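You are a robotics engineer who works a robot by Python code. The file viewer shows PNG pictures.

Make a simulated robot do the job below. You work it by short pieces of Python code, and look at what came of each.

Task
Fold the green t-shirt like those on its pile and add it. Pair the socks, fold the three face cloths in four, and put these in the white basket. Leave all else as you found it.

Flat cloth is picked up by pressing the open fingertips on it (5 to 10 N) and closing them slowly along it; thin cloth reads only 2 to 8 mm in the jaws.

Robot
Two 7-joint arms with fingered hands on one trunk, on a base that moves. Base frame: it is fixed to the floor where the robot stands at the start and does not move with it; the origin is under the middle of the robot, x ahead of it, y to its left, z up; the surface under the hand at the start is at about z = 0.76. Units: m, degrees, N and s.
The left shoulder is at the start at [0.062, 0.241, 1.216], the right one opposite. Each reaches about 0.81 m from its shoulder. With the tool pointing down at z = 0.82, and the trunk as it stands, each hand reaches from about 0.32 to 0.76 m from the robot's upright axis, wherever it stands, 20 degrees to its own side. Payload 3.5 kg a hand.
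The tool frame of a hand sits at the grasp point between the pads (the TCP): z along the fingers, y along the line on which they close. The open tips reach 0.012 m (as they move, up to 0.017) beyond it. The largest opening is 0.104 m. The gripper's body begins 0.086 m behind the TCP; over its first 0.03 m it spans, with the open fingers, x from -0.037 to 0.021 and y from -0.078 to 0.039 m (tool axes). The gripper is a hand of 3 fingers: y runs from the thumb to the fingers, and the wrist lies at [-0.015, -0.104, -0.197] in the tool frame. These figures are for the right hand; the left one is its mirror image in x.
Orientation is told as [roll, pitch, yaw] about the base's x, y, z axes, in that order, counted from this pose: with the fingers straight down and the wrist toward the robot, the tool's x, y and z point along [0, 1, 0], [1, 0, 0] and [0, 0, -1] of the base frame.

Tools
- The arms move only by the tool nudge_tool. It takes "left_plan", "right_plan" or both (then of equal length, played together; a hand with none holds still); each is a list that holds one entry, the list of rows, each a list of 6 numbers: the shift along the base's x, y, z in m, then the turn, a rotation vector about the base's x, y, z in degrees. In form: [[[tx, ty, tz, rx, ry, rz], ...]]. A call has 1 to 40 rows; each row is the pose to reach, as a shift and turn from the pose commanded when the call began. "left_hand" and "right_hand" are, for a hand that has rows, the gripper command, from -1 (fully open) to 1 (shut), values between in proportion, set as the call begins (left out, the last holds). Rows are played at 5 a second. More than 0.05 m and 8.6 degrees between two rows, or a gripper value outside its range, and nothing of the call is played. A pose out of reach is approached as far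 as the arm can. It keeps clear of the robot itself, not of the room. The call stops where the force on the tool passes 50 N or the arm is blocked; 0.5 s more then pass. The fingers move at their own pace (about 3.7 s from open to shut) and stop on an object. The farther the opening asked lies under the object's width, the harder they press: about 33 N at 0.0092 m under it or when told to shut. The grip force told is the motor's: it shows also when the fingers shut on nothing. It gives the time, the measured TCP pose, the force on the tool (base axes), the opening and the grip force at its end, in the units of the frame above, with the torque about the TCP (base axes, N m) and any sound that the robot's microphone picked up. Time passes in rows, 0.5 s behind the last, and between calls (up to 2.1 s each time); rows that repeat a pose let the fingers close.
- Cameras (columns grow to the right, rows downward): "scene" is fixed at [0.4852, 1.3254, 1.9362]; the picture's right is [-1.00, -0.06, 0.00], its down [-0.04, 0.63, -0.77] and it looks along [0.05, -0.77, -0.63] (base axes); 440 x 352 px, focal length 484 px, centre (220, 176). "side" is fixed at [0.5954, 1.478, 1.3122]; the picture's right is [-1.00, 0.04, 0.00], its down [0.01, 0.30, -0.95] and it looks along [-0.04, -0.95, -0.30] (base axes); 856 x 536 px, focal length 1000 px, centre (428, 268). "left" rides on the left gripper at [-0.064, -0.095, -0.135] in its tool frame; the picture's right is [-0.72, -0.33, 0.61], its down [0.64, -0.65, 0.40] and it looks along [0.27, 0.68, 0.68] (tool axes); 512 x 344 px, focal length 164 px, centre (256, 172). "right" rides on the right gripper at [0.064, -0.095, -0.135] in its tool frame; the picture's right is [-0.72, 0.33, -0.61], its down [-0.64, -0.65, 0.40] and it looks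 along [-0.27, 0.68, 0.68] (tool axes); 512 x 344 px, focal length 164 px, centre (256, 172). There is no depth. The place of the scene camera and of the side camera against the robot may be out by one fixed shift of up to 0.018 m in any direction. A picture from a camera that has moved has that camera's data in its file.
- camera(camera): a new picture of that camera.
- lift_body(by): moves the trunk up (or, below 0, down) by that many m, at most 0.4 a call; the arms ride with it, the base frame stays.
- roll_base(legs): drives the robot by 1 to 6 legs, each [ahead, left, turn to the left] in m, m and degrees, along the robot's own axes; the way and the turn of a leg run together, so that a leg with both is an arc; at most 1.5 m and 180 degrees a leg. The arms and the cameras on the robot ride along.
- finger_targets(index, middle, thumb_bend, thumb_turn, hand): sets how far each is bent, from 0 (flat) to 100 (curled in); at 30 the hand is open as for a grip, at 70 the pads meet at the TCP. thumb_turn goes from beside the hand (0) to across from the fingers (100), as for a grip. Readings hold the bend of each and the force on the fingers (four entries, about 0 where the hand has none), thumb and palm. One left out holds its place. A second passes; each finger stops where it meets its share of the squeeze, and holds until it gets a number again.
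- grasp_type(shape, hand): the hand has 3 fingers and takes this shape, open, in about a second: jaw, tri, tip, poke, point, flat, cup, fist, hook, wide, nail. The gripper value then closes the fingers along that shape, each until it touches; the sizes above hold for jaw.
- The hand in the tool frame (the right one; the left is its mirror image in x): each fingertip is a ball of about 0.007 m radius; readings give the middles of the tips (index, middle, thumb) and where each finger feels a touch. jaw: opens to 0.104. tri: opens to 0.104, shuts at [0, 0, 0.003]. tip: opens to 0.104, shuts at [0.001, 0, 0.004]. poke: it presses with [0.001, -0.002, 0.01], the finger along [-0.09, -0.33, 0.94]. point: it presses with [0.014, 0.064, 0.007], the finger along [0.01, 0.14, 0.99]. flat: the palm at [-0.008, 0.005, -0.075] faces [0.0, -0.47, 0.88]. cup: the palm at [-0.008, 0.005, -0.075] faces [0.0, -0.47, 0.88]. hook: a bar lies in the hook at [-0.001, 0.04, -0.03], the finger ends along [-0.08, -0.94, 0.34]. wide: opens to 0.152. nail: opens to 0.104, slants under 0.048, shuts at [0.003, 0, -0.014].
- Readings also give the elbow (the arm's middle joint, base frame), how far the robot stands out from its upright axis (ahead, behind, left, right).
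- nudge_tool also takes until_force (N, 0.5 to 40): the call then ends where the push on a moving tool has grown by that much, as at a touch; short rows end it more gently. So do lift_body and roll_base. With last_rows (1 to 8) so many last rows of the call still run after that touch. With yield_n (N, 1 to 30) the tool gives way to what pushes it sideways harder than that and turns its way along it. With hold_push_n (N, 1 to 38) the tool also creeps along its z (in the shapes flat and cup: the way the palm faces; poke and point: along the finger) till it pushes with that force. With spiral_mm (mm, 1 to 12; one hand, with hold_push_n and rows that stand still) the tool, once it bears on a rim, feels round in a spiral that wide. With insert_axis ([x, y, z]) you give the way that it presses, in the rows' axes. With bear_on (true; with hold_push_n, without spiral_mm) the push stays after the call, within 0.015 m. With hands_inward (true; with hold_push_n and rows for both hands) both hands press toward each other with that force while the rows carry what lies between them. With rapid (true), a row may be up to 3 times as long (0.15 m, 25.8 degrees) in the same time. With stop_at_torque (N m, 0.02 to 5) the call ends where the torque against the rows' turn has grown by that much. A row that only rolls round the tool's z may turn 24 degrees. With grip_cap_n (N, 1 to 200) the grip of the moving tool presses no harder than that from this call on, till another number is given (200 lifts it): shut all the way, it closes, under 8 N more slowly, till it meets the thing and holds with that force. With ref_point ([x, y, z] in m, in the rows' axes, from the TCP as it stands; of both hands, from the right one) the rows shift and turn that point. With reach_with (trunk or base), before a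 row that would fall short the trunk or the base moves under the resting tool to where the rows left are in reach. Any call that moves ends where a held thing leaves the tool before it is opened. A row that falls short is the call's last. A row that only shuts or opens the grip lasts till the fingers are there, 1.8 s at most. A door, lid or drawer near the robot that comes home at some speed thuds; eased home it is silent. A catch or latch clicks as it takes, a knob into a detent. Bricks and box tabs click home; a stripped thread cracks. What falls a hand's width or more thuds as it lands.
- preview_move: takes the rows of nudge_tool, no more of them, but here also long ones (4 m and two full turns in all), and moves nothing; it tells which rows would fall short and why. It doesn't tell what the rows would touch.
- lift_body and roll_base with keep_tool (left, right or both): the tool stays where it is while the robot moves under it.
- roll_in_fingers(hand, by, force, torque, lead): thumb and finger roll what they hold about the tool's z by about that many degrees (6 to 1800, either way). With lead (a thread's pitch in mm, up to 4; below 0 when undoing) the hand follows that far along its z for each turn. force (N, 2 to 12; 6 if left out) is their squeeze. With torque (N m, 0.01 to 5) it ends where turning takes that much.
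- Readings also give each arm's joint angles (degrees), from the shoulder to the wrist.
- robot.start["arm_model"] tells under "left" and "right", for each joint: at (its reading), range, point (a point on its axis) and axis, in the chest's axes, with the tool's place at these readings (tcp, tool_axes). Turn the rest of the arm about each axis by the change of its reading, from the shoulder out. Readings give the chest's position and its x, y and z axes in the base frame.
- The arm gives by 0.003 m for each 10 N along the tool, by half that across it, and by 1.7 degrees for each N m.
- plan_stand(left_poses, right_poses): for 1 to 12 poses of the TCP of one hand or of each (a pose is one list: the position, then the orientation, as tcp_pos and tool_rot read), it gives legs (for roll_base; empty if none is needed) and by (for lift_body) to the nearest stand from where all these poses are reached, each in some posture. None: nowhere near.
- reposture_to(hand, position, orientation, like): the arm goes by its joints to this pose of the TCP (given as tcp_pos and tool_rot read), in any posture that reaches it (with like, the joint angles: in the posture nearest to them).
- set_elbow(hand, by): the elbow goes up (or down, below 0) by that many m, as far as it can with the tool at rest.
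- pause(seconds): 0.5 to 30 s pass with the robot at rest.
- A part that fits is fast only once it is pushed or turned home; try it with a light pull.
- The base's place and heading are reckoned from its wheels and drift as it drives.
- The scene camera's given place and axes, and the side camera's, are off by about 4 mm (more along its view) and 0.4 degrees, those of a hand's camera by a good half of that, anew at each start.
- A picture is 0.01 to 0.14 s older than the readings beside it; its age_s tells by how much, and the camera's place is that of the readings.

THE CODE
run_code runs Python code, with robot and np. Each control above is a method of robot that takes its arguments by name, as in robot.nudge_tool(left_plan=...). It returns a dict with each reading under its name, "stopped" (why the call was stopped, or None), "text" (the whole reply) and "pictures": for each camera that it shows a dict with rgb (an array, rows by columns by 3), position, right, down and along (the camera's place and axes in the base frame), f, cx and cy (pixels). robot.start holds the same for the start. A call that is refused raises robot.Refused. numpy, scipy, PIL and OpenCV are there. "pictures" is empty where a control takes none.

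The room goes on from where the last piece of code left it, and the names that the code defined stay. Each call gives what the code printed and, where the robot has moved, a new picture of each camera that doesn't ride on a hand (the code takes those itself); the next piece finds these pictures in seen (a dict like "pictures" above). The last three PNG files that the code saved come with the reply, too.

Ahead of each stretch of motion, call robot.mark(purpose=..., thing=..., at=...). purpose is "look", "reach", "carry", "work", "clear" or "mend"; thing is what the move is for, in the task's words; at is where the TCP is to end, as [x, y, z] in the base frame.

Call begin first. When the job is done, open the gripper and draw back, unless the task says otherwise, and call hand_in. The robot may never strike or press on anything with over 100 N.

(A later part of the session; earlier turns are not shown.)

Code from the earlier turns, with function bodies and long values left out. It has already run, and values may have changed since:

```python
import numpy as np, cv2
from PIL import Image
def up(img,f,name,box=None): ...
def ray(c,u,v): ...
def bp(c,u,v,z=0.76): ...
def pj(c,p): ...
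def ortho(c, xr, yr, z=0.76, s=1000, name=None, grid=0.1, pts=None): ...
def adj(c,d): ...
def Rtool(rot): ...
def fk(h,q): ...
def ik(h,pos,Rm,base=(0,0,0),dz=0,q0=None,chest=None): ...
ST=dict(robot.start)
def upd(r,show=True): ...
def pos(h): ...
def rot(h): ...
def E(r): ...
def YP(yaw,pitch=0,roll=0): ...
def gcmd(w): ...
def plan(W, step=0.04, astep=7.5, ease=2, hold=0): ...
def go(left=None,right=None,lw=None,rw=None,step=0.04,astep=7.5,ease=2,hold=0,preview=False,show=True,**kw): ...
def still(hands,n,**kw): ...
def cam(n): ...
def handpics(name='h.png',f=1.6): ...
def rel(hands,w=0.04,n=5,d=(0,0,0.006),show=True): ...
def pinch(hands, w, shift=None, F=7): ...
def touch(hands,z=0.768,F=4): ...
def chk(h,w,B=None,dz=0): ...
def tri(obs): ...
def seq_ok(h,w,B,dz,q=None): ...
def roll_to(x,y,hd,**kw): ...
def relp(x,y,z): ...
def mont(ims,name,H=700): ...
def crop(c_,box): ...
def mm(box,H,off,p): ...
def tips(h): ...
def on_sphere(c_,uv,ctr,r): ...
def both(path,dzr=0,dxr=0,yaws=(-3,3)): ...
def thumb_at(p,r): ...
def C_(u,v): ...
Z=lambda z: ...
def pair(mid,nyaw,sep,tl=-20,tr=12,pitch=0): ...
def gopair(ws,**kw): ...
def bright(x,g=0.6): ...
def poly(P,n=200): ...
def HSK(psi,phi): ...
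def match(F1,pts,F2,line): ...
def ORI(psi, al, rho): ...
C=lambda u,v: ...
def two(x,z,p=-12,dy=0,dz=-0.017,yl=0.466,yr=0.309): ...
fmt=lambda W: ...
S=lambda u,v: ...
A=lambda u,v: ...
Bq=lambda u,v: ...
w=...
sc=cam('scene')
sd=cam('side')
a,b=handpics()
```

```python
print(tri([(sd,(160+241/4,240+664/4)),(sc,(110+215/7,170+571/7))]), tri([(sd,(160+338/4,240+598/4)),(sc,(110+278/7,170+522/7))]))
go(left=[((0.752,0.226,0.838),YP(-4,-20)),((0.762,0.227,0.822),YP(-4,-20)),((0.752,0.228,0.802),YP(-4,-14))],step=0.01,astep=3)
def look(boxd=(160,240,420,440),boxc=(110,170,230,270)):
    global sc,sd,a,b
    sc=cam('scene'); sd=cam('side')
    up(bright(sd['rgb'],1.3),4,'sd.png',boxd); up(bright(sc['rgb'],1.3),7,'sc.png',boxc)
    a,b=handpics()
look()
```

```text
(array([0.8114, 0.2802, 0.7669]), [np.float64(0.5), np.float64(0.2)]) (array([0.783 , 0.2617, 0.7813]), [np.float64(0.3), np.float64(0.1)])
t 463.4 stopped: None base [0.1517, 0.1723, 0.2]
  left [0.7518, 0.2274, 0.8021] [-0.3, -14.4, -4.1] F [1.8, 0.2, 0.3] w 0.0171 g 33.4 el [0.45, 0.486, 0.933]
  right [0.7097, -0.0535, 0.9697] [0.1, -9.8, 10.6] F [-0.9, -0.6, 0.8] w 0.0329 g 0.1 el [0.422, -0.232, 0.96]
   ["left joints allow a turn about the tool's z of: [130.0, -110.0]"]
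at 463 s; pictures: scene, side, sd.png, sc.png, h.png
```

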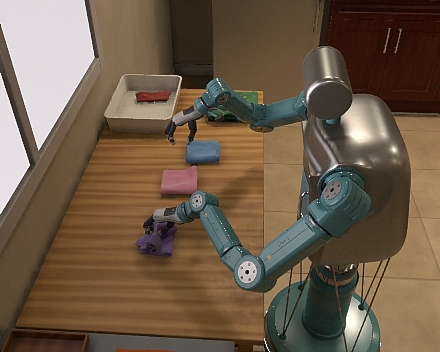

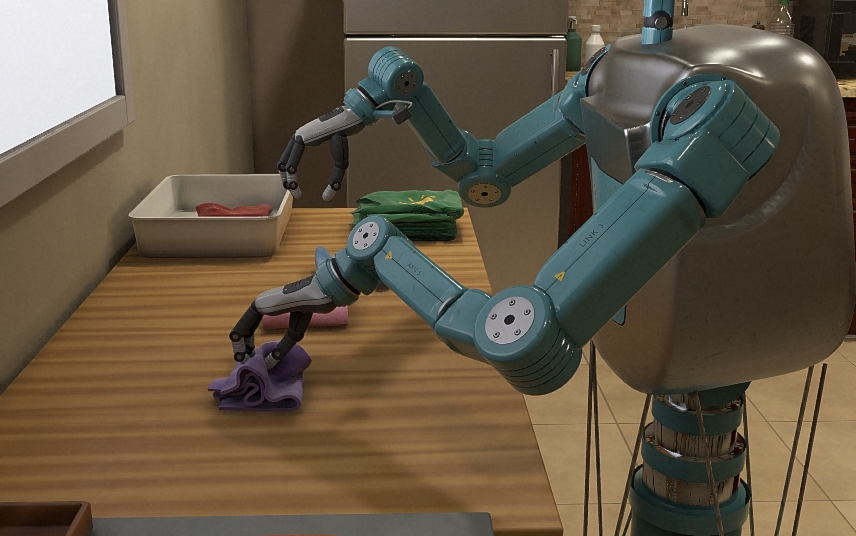

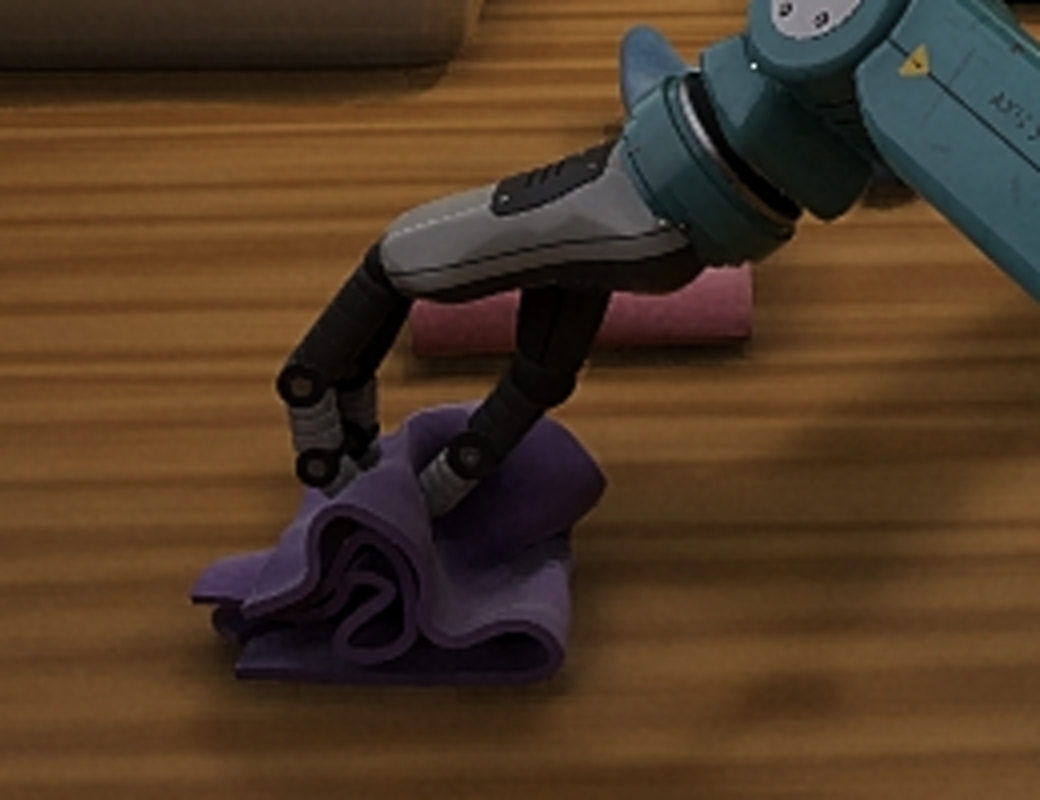

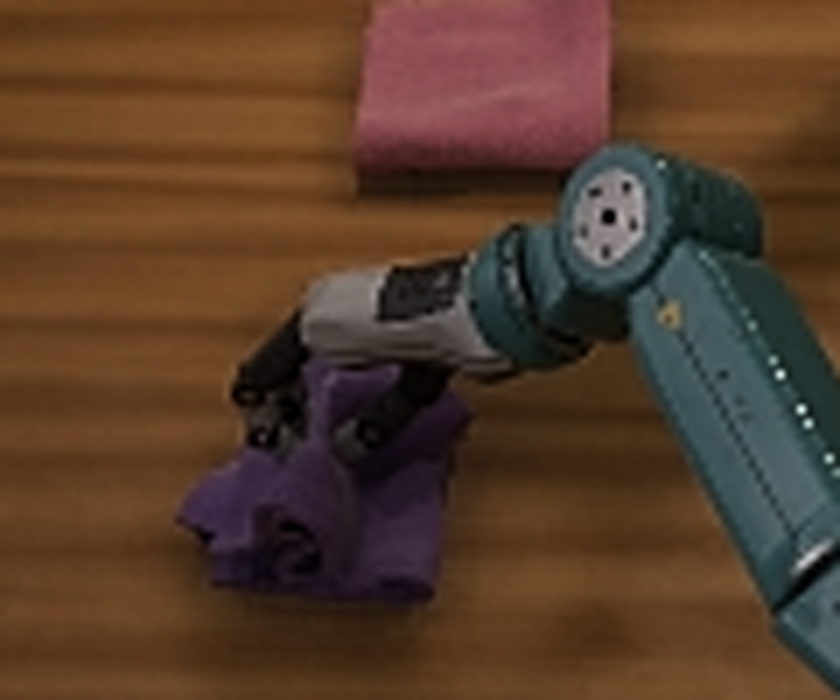

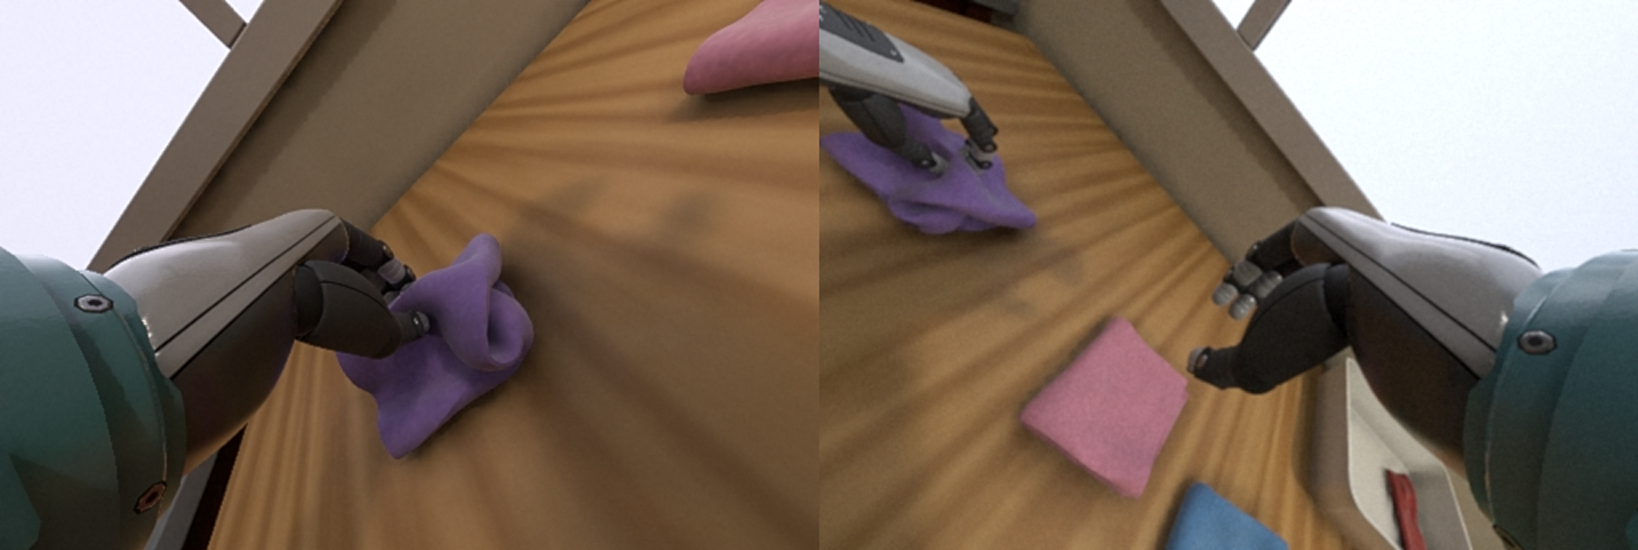

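```python
robot.mark(purpose='clear',thing='purple face cloth',at=[0.735,0.25,0.90])
go(left=[((0.748,0.228,0.800),YP(-4,-8)),((0.744,0.228,0.803),YP(-4,-3)),((0.742,0.229,0.812),YP(-4,0))],lw=0.065,step=0.002,astep=2,ease=0)
go(left=[((0.738,0.24,0.86),YP(-4,0)),((0.735,0.27,0.90),YP(-4,-5))],step=0.03)
look()
```

```text
t 466.1 stopped: None base [0.1517, 0.1723, 0.2]
  left [0.7423, 0.2297, 0.8115] [0.0, 0.3, -3.9] F [0.6, -0.2, -0.6] w 0.0665 g 0.1 el [0.473, 0.469, 0.954]
  right [0.7097, -0.0535, 0.9696] [0.1, -9.8, 10.6] F [-0.8, -0.7, 0.8] w 0.0329 g 0.0 el [0.422, -0.232, 0.96]
   ["left joints allow a turn about the tool's z of: [100.0, -90.0]"]
t 467.6 stopped: None base [0.1517, 0.1723, 0.2]
  left [0.7349, 0.27, 0.9007] [0.4, -5.0, -3.9] F [0.1, -0.8, 0.1] w 0.0665 g 0.0 el [0.478, 0.51, 0.979]
  right [0.7097, -0.0536, 0.9695] [0.1, -9.8, 10.6] F [-0.7, -0.6, 0.9] w 0.0329 g 0.0 el [0.4229, -0.232, 0.959]
   ["left joints allow a turn about the tool's z of: [140.0, -40.0]"]
at 468 s; pictures: scene, side, sd.png, sc.png, h.png
```

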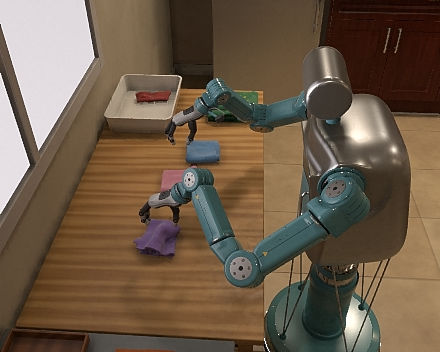

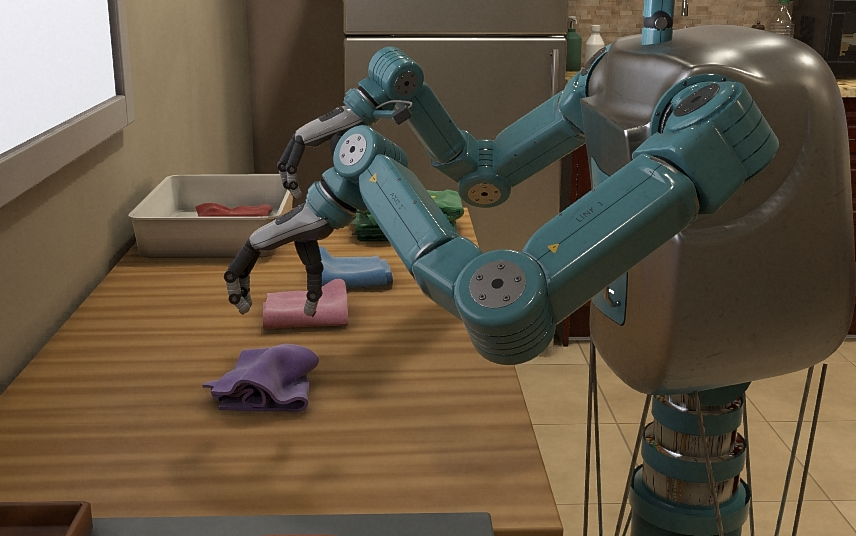

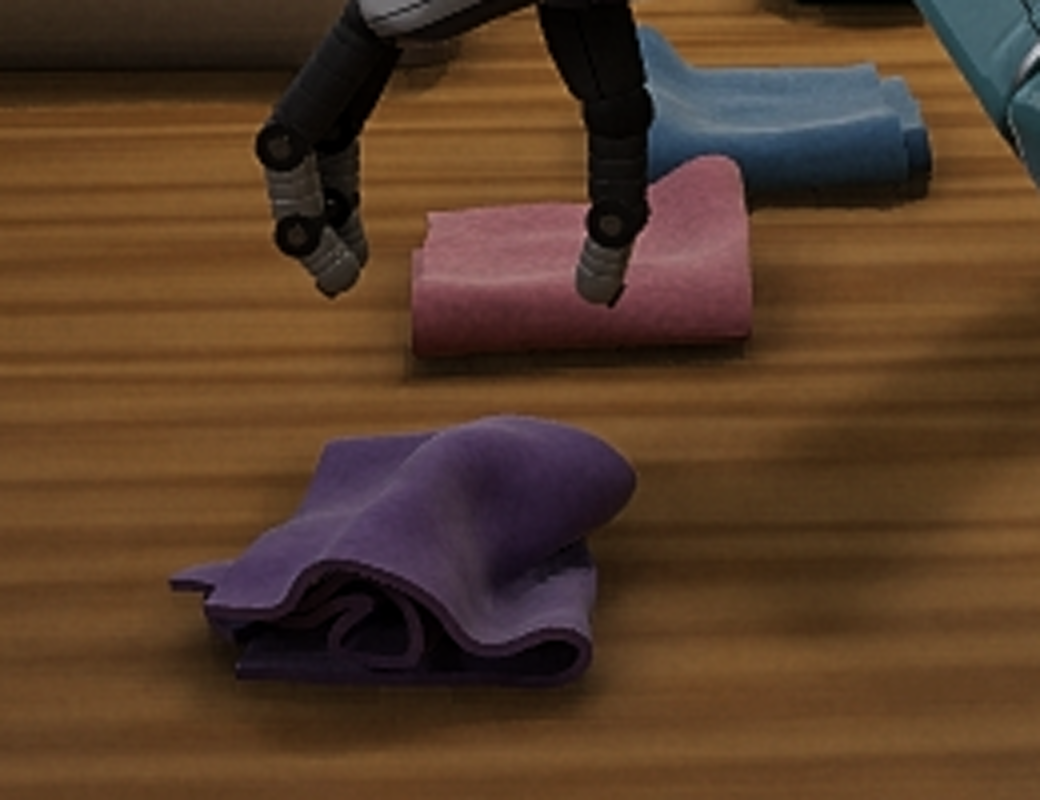

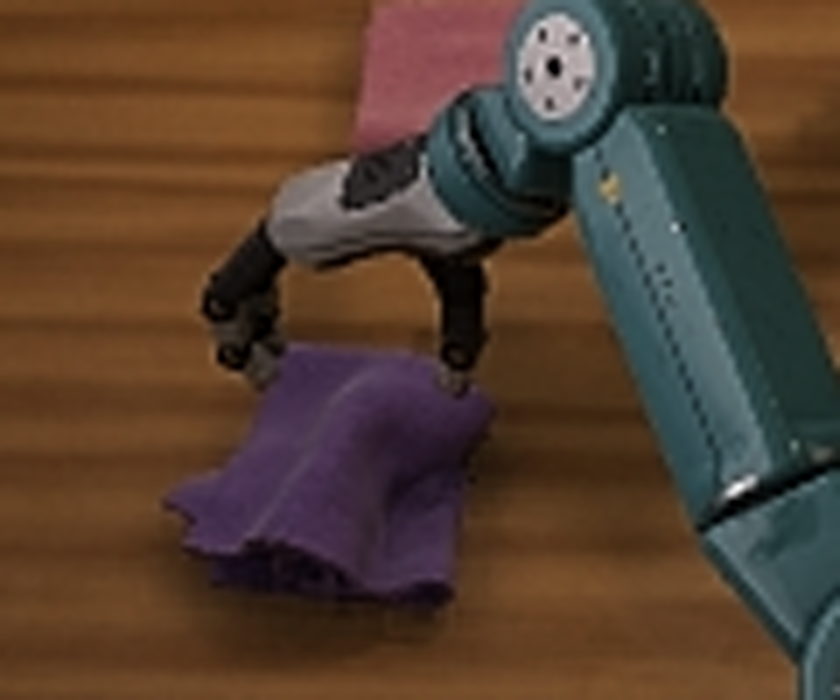

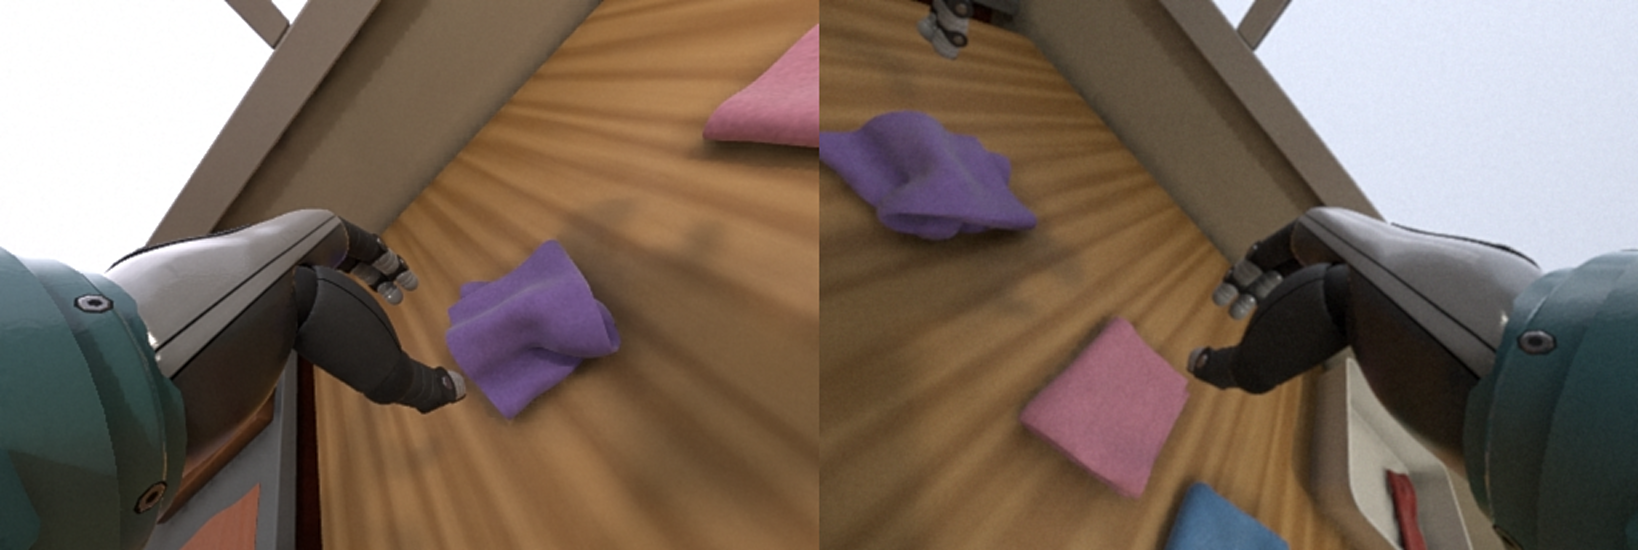

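```python
up(bright(sd['rgb'],1.7),9,'sd.png',(195,335,325,420)); up(bright(sc['rgb'],1.6),16,'sc.png',(128,212,188,262))
A=cv2.resize(bright(a['rgb'],1.2)[140:270,265:395],None,fx=6,fy=6,interpolation=cv2.INTER_CUBIC); Bq=cv2.resize(bright(b['rgb'],1.6)[50:180,5:135],None,fx=6,fy=6,interpolation=cv2.INTER_CUBIC)
Image.fromarray(np.concatenate([A,Bq],1)).save('h.png')
def T(u,v,p,q): return tri([(sd,(160+u/4,240+v/4)),(sc,(110+p/7,170+q/7))])
print('c1',T(205,605,183,548)); print('c2',T(170,581,163,502)); print('c4',T(236,673,212,583)); print('arch',T(345,565,278,542)); print('knee',T(280,607,238,552)); print('spine',T(588,650,452,592));print('closed',T(636,480,496,408)); print('far closed',T(330,441,290,347))
```

```text
c1 (array([0.8207, 0.2896, 0.7921]), [np.float64(0.2), np.float64(0.1)])
c2 (array([0.8375, 0.2564, 0.786 ]), [np.float64(0.0), np.float64(0.0)])
c4 (array([0.8116, 0.2879, 0.7673]), [np.float64(0.7), np.float64(0.3)])
arch (array([0.7742, 0.2988, 0.8091]), [np.float64(0.1), np.float64(0.0)])
knee (array([0.7965, 0.2893, 0.7907]), [np.float64(0.3), np.float64(0.1)])
spine (array([0.6988, 0.2955, 0.7767]), [np.float64(0.4), np.float64(0.1)])
closed (array([0.6895, 0.195 , 0.7935]), [np.float64(0.1), np.float64(0.0)])
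far closed (array([0.7954, 0.1618, 0.7959]), [np.float64(1.5), np.float64(0.6)])
at 468 s; pictures: sd.png, sc.png, h.png
```

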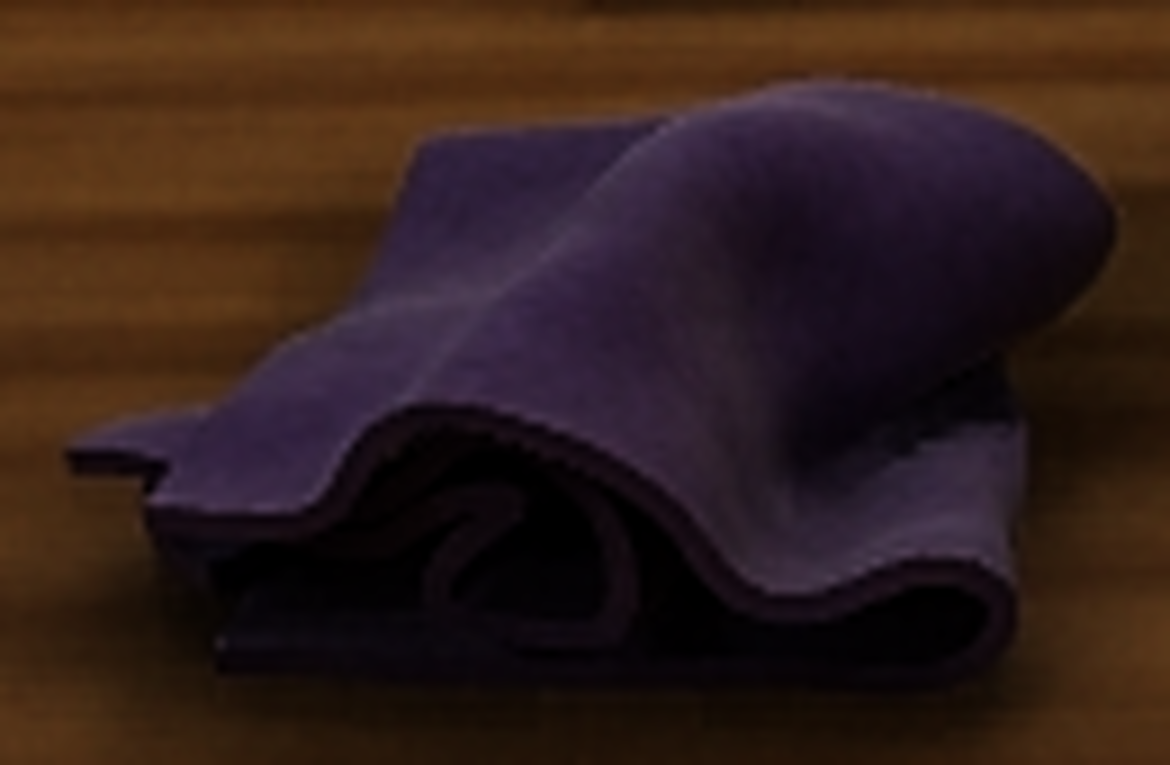

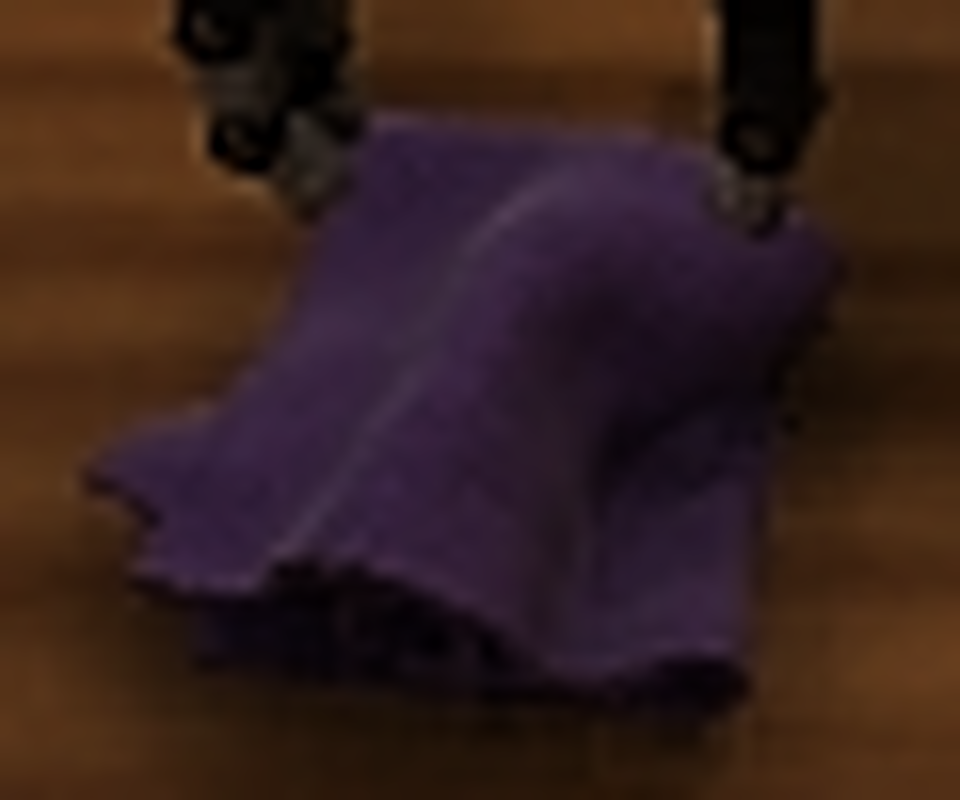

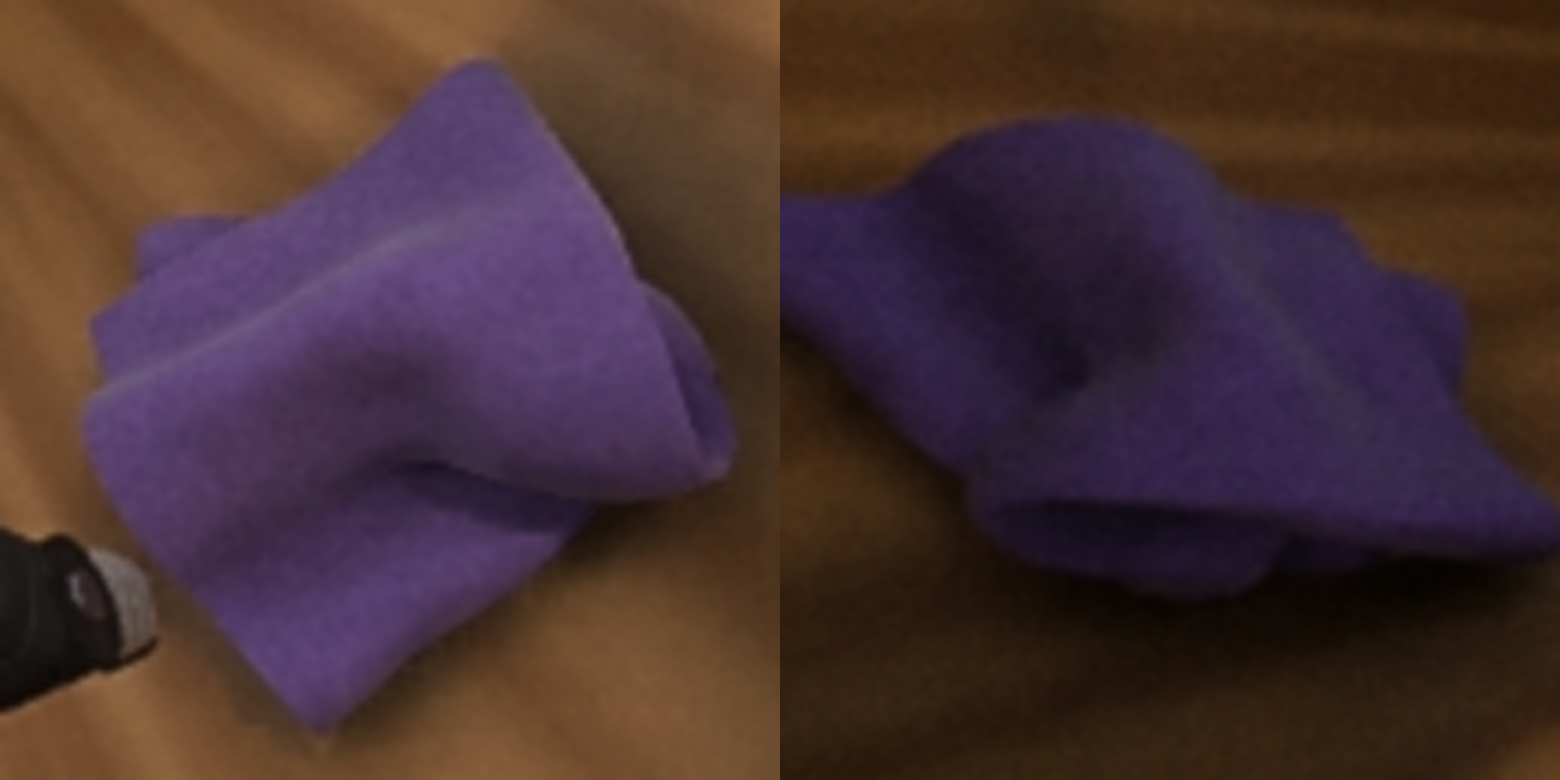

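```python
print('c1',tri([(sd,(195+146/9,335+512/9)),(sc,(128+130/16,212+576/16)),(a,(265+92/6,140+320/6)),(b,(5+558/6,50+215/6))]))
print('c2',tri([(sd,(195+66/9,335+456/9)),(sc,(128+80/16,212+475/16)),(a,(265+145/6,140+222/6))]))
print('far closed',tri([(sd,(195+420/9,335+145/9)),(sc,(128+372/16,212+122/16)),(a,(265+482/6,140+60/6))]))
for B in [(0.152,0.172,0),(0.205,0.25,0)]:
    chk('left',[((0.79,0.32,0.86),YP(-70,-30)),((0.802,0.305,0.80),YP(-88,-35)),((0.802,0.272,0.798),YP(-88,-35)),((0.78,0.27,0.95),YP(-70,-30)),((0.82,0.18,1.17),YP(-45,-30)),((0.72,0.28,0.95),YP(-45,-20)),((0.60,0.39,0.79),YP(-45,-15))],B=B,dz=-0.08)
print(tips('left'))
```

```text
c1 (array([0.8221, 0.2816, 0.7873]), [np.float64(0.2), np.float64(0.7), np.float64(2.1), np.float64(2.5)])
c2 (array([0.8411, 0.2475, 0.7807]), [np.float64(1.3), np.float64(0.9), np.float64(1.5)])
far closed (array([0.7989, 0.149 , 0.7876]), [np.float64(2.0), np.float64(1.2), np.float64(1.1)])
left [0.79 0.32 0.86] [  0. -30. -70.] [ 58.  13.  -8.  47.  80. -78. -77.] 0.0 [0.46 0.48 0.97]
left [0.802 0.305 0.8  ] [  0. -35. -88.] [  70.    6.   21.   11.   53.  -84. -109.] 42.6 [0.49 0.45 1.03]
left [0.802 0.272 0.798] [  0. -35. -88.] [  71.    1.   39.   11.   35.  -83. -110.] 40.6 [0.49 0.44 1.02]
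left [0.78 0.27 0.95] [  0. -30. -70.] [  66.  -16.   39.   65.   27. -103.  -76.] 0.0 [0.48 0.35 1.  ]
left [0.82 0.18 1.17] [  0. -30. -45.] [ 83. -23.  19.  68.  13. -87. -34.] 0.0 [0.49 0.3  1.1 ]
left [0.72 0.28 0.95] [  0. -20. -45.] [  45.  -21.   18.  105.   17. -102.  -47.] 0.0 [0.41 0.31 0.93]
left [0.6  0.39 0.79] [  0. -15. -45.] [  19.  -16.   33.  116.   32. -103.  -66.] 0.0 [0.3  0.35 0.85]
left [0.79 0.32 0.86] [  0. -30. -70.] [ 45.  14. -18.  74.  78. -69. -59.] 0.0 [0.47 0.55 0.92]
left [0.802 0.305 0.8  ] [  0. -35. -88.] [  68.    1.   -1.   11.   75.  -83. -107.] 5.6 [0.55 0.5  1.02]
left [0.802 0.272 0.798] [  0. -35. -88.] [  68.   -3.   14.   11.   59.  -81. -107.] 6.3 [0.54 0.48 1.01]
left [0.78 0.27 0.95] [  0. -30. -70.] [ 49. -17.  13.  84.  41. -97. -57.] 0.0 [0.48 0.41 0.94]
left [0.82 0.18 1.17] [  0. -30. -45.] [ 76. -23.  -3.  79.  18. -86. -15.] 0.0 [0.54 0.37 1.06]
left [0.72 0.28 0.95] [  0. -20. -45.] [ 35. -12.  -8. 116.  23. -95. -22.] 0.0 [0.43 0.43 0.89]
left [0.6  0.39 0.79] [  0. -15. -45.] [ -2.  -2.   5. 130.  37. -84. -42.] 0.0 [0.25 0.48 0.83]
[[0.77450935 0.26150598 0.90135662]
 [0.77557014 0.2784818  0.90016239]
 [0.69433645 0.27338632 0.89433279]]
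at 468 s; pictures: none, as the robot has not moved
```

```python
for B in [(0.21,0.25,0),(0.21,0.30,0)]:
    chk('left',[((0.79,0.32,0.86),YP(-65,-28)),((0.798,0.30,0.797),YP(-80,-32)),((0.803,0.266,0.794),YP(-80,-32))],B=B,dz=-0.08)
    chk('right',[((0.61,0.13,0.79),YP(10,-10))],B=B,dz=-0.08)
print({k:v for k,v in ST.items() if 'stand' in k or 'chest' in k})
```

```text
left [0.79 0.32 0.86] [  0. -28. -65.] [ 43.  18. -23.  81.  76. -62. -49.] 0.0 [0.47 0.57 0.92]
left [0.798 0.3   0.797] [  0. -32. -80.] [ 52.   8. -20.  47.  88. -72. -84.] 0.0 [0.5  0.52 0.94]
left [0.803 0.266 0.794] [  0. -32. -80.] [ 54.   4. -21.  42.  87. -69. -86.] 0.0 [0.51 0.5  0.95]
right [0.61 0.13 0.79] [  0. -10.  10.] [ 15.  31. -43. 134.  -3. -82.  44.] 0.0 [ 0.33 -0.13  0.87]
left [0.79 0.32 0.86] [  0. -28. -65.] [ 46.  15. -30.  81.  73. -57. -44.] 0.0 [0.48 0.61 0.92]
left [0.798 0.3   0.797] [  0. -32. -80.] [ 53.   4. -24.  45.  88. -67. -83.] 0.0 [0.51 0.55 0.95]
left [0.803 0.266 0.794] [  0. -32. -80.] [ 56.  -1. -25.  38.  87. -64. -85.] 0.0 [0.52 0.52 0.96]
right [0.61 0.13 0.79] [  0. -10.  10.] [  8.  37. -33. 137.   3. -75.  41.] 0.0 [ 0.3  -0.11  0.89]
{'stands out': [0.65, 0.24, 0.41, 0.48], 'chest position': [0.2192, 0.1722, 1.14], 'chest axes': [[0.9825, 0.0035, -0.1864], [-0.0035, 1.0, 0.0], [0.1864, 0.0006, 0.9825]]}
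at 468 s; pictures: none, as the robot has not moved
```

```python
robot.mark(purpose='mend',thing='purple face cloth',at=[0.803,0.266,0.794])
roll_to(0.205,0.24,0)
go(left=[((0.792,0.325,0.86),YP(-55,-24)),((0.798,0.300,0.815),YP(-80,-32)),((0.800,0.288,0.797),YP(-80,-32))],lw=0.03,step=0.02)
print(tips('left').round(4))
look((150,290,390,440),(115,195,215,270))
```

```text
t 469.1 stopped: None base [0.203, 0.2383, 0.1]
  left [0.7875, 0.3344, 0.9003] [0.1, -5.1, -4.2] F [0.4, -0.6, -0.9] w 0.0665 g 0.0 el [0.531, 0.577, 0.978]
  right [0.7608, 0.011, 0.9697] [0.1, -9.8, 10.3] F [-0.8, -0.7, 0.9] w 0.0329 g 0.1 el [0.473, -0.166, 0.959]
t 472.3 stopped: None base [0.2032, 0.2386, 0.1]
  left [0.8, 0.2883, 0.797] [0.1, -32.1, -79.9] F [0.8, 0.0, -0.6] w 0.0297 g 0.0 el [0.517, 0.565, 0.953]
  right [0.7613, 0.0116, 0.9697] [0.1, -9.8, 10.3] F [-0.8, -0.6, 0.5] w 0.0329 g 0.1 el [0.474, -0.166, 0.959]
   ["left joints allow a turn about the tool's z of: [20.0, -30.0]"]
[[0.7985 0.2675 0.8064]
 [0.8148 0.2696 0.805 ]
 [0.7962 0.3055 0.7814]]
at 472 s; pictures: scene, side, sd.png, sc.png, h.png
```

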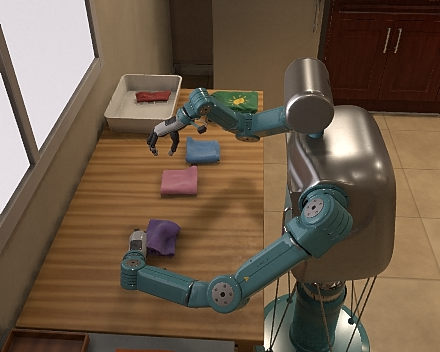

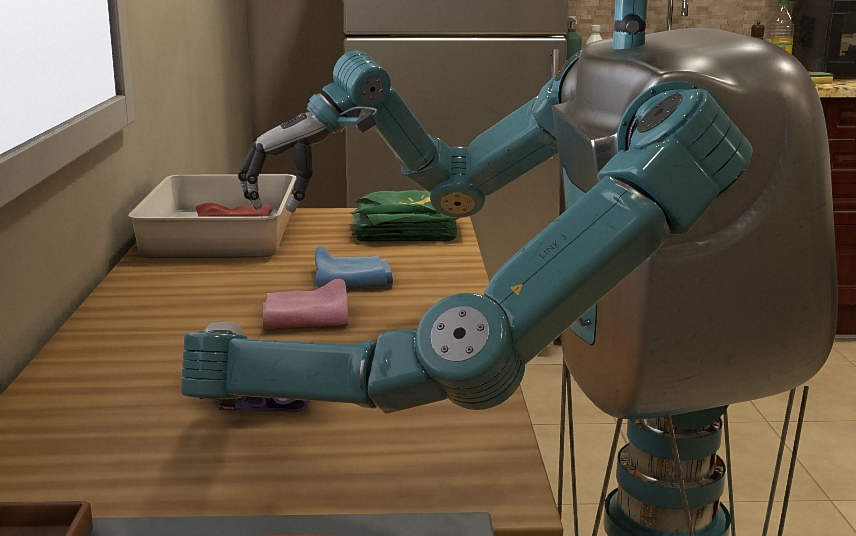

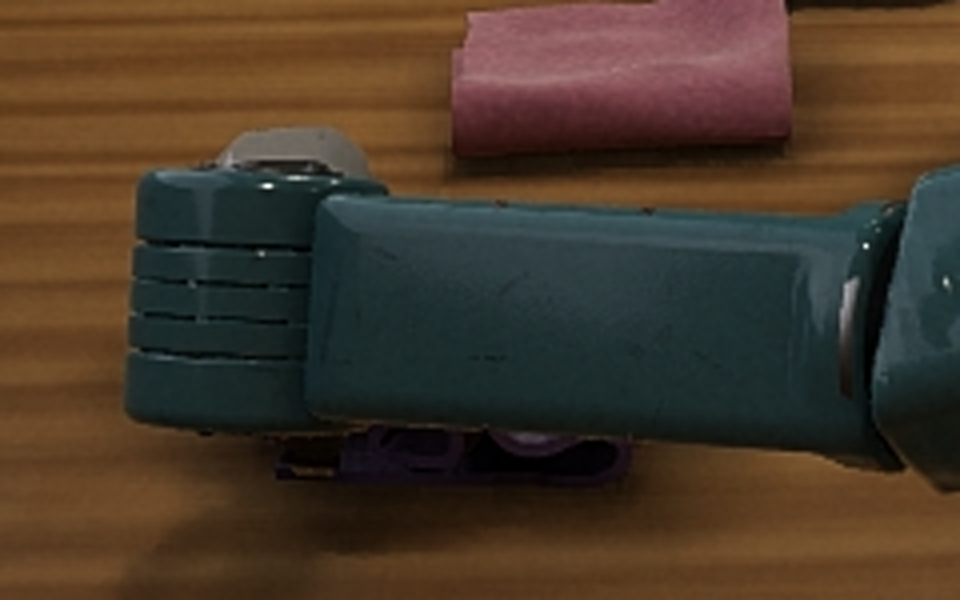

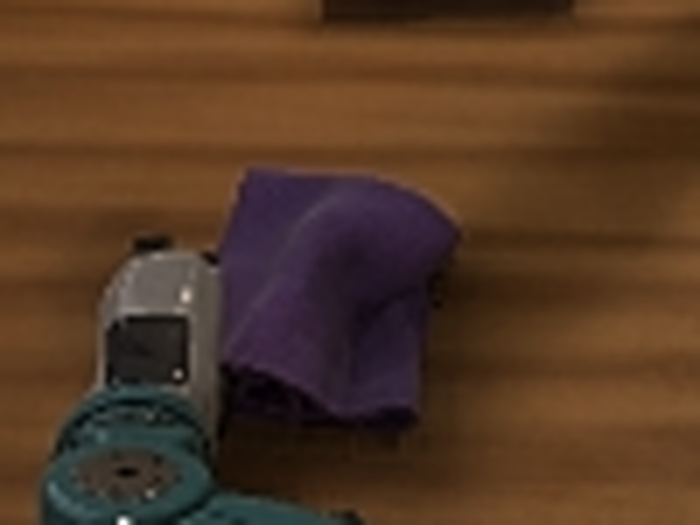

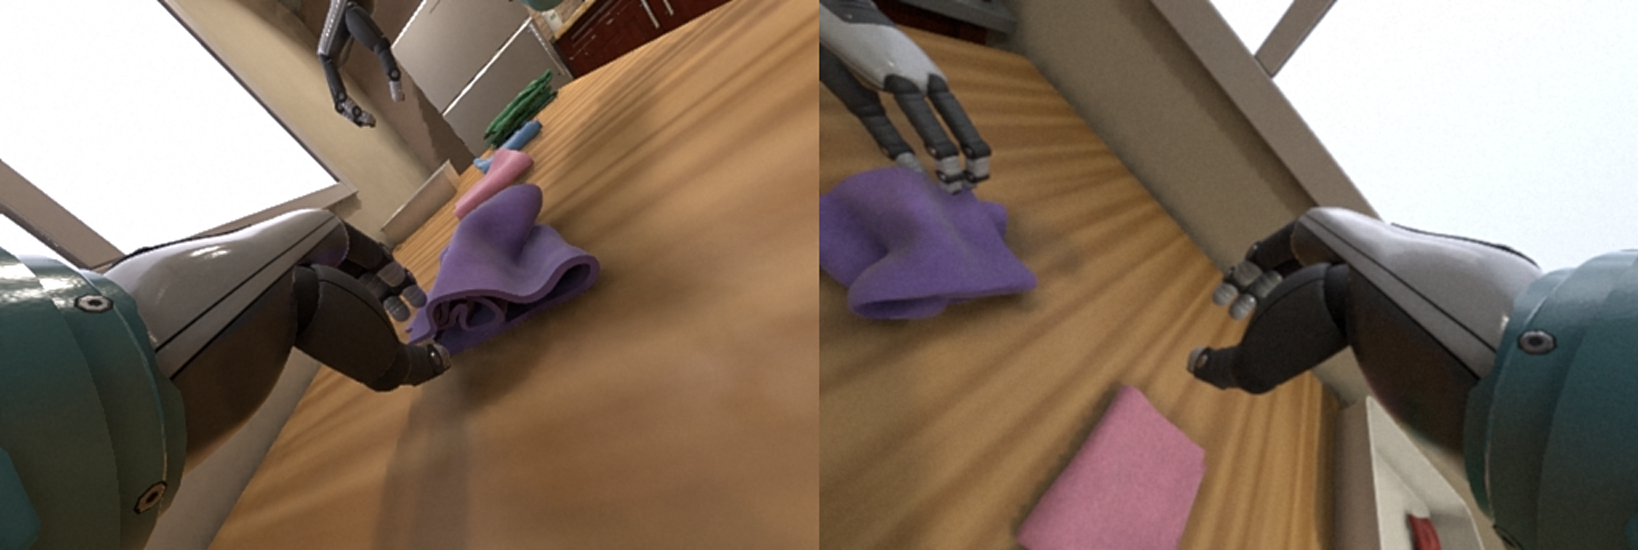

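```python
A=cv2.resize(bright(a['rgb'],1.5)[165:245,235:315],None,fx=10,fy=10,interpolation=cv2.INTER_CUBIC); Bq=cv2.resize(bright(b['rgb'],1.7)[85:165,50:130],None,fx=10,fy=10,interpolation=cv2.INTER_CUBIC)
Image.fromarray(np.concatenate([A,Bq],1)).save('h.png')
for nm,p in [('c1',(0.8221,0.2816,0.7873)),('c2',(0.8411,0.2475,0.7807)),('c4',(0.8116,0.2879,0.7673)),('knee',(0.7965,0.283,0.787)),('arch',(0.7742,0.292,0.806))]+[('tip',t) for t in tips('left')]:
    print(nm,((pj(a,np.array(p))-[235,165])*10).round(),((pj(b,np.array(p))-[50,85])*10+[800,0]).round())
```

```text
c1 [203. 503.] [1250.  320.]
c2 [185. 431.] [1500.  464.]
c4 [380. 610.] [1142.  381.]
knee [365. 406.] [1065.  342.]
arch [394. 225.] [834. 233.]
tip [252. 223.] [1165.  331.]
tip [160. 313.] [1269.  310.]
tip [384. 586.] [952. 260.]
at 472 s; pictures: h.png
```

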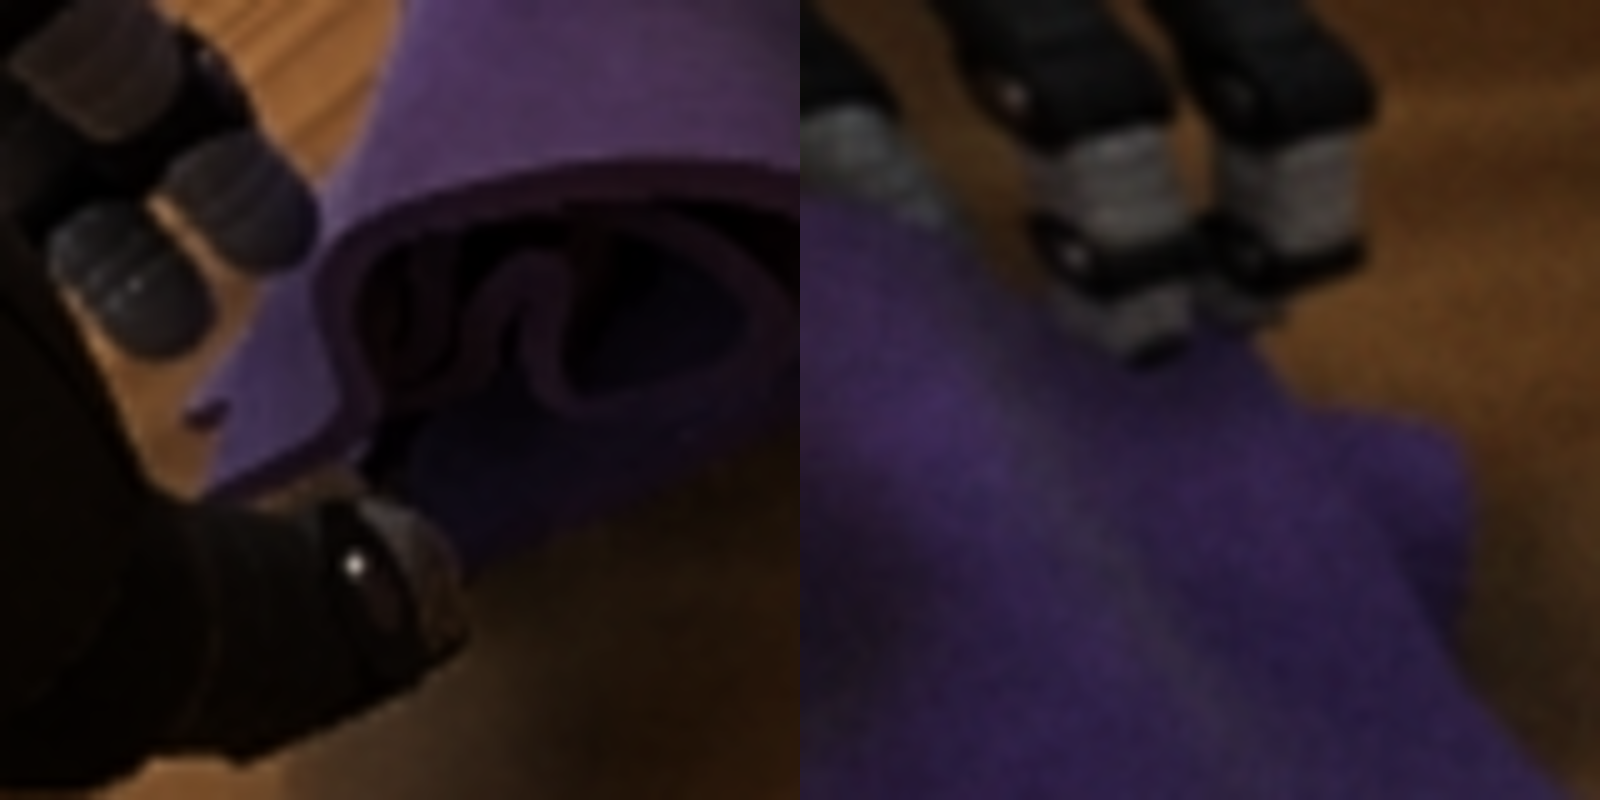

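```python
go(left=[((0.802,0.284,0.7925),None),((0.806,0.261,0.7925),None)],step=0.007,ease=0)
go(left=[((0.8055,0.264,0.794),None)],lw=-1 if False else None,step=0.0005,ease=0,left_hand=1,hold=2)
print(tips('left').round(4))
a,b=handpics()
```

```text
t 473.8 stopped: None base [0.2032, 0.2386, 0.1]
  left [0.8065, 0.2617, 0.7923] [0.2, -32.0, -79.9] F [0.8, 0.3, 0.0] w 0.0297 g 0.0 el [0.527, 0.544, 0.958]
  right [0.7612, 0.0117, 0.9698] [0.1, -9.8, 10.3] F [-0.7, -0.6, 0.5] w 0.0329 g 0.1 el [0.473, -0.166, 0.96]
   ["left joints allow a turn about the tool's z of: [20.0, -30.0]"]
t 477.3 stopped: None base [0.2032, 0.2386, 0.1]
  left [0.8061, 0.2632, 0.7939] [0.1, -32.1, -79.8] F [0.4, -0.4, 0.0] w 0.0 g 32.9 el [0.527, 0.546, 0.958]
  right [0.7613, 0.0116, 0.9696] [0.1, -9.8, 10.3] F [-0.6, -0.7, 0.5] w 0.0329 g 0.0 el [0.473, -0.166, 0.96]
   ["left joints allow a turn about the tool's z of: [20.0, -30.0]"]
[[0.8006 0.2553 0.792 ]
 [0.8155 0.2608 0.793 ]
 [0.8062 0.2673 0.7876]]
at 477 s; pictures: scene, side, h.png
```

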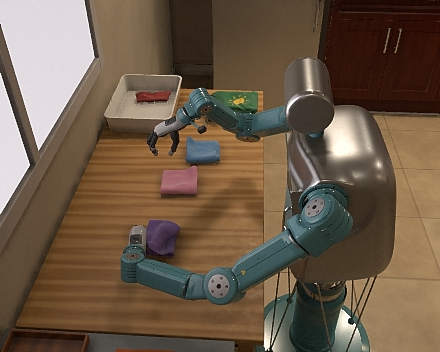

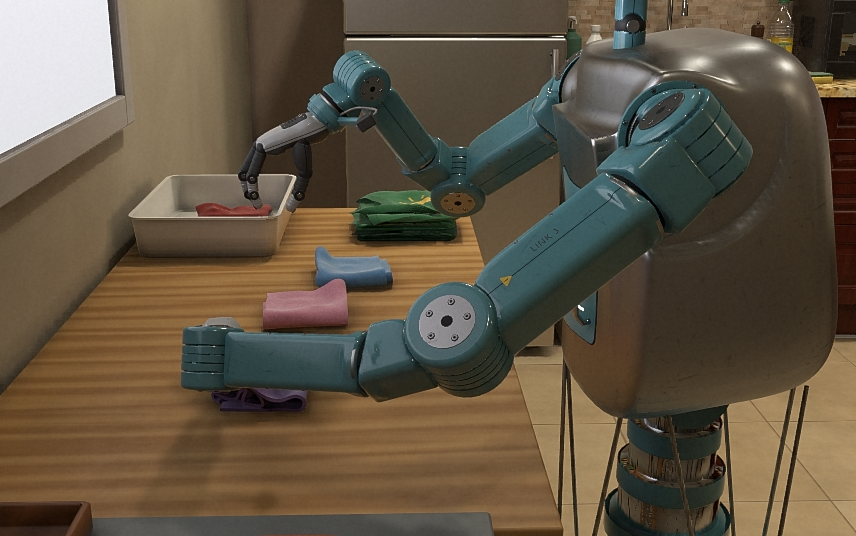

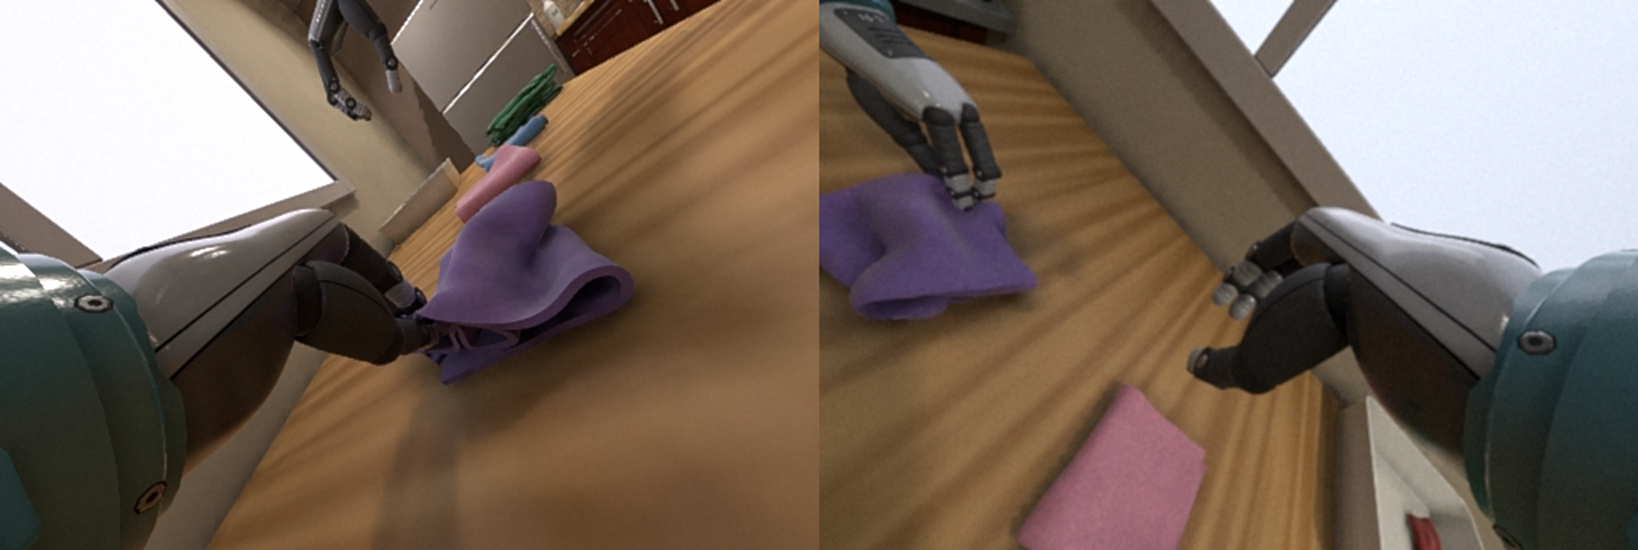

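```python
robot.mark(purpose='mend',thing='purple face cloth',at=[0.80,0.20,1.15])
go(left=[((0.795,0.268,0.83),YP(-76,-32)),((0.775,0.268,0.88),YP(-66,-30))],step=0.015)
look((150,250,390,440),(115,180,215,270))
```

```text
t 479.4 stopped: None base [0.2032, 0.2386, 0.1]
  left [0.7742, 0.2683, 0.8803] [-0.2, -30.0, -66.1] F [0.8, 0.5, -0.1] w 0.0 g 33.1 el [0.503, 0.633, 0.984]
  right [0.7613, 0.0116, 0.9697] [0.1, -9.8, 10.3] F [-0.8, -0.5, 0.3] w 0.0329 g 0.1 el [0.474, -0.166, 0.959]
   ["left joints allow a turn about the tool's z of: [140.0, 0.0]"]
at 479 s; pictures: scene, side, sd.png, sc.png, h.png
```

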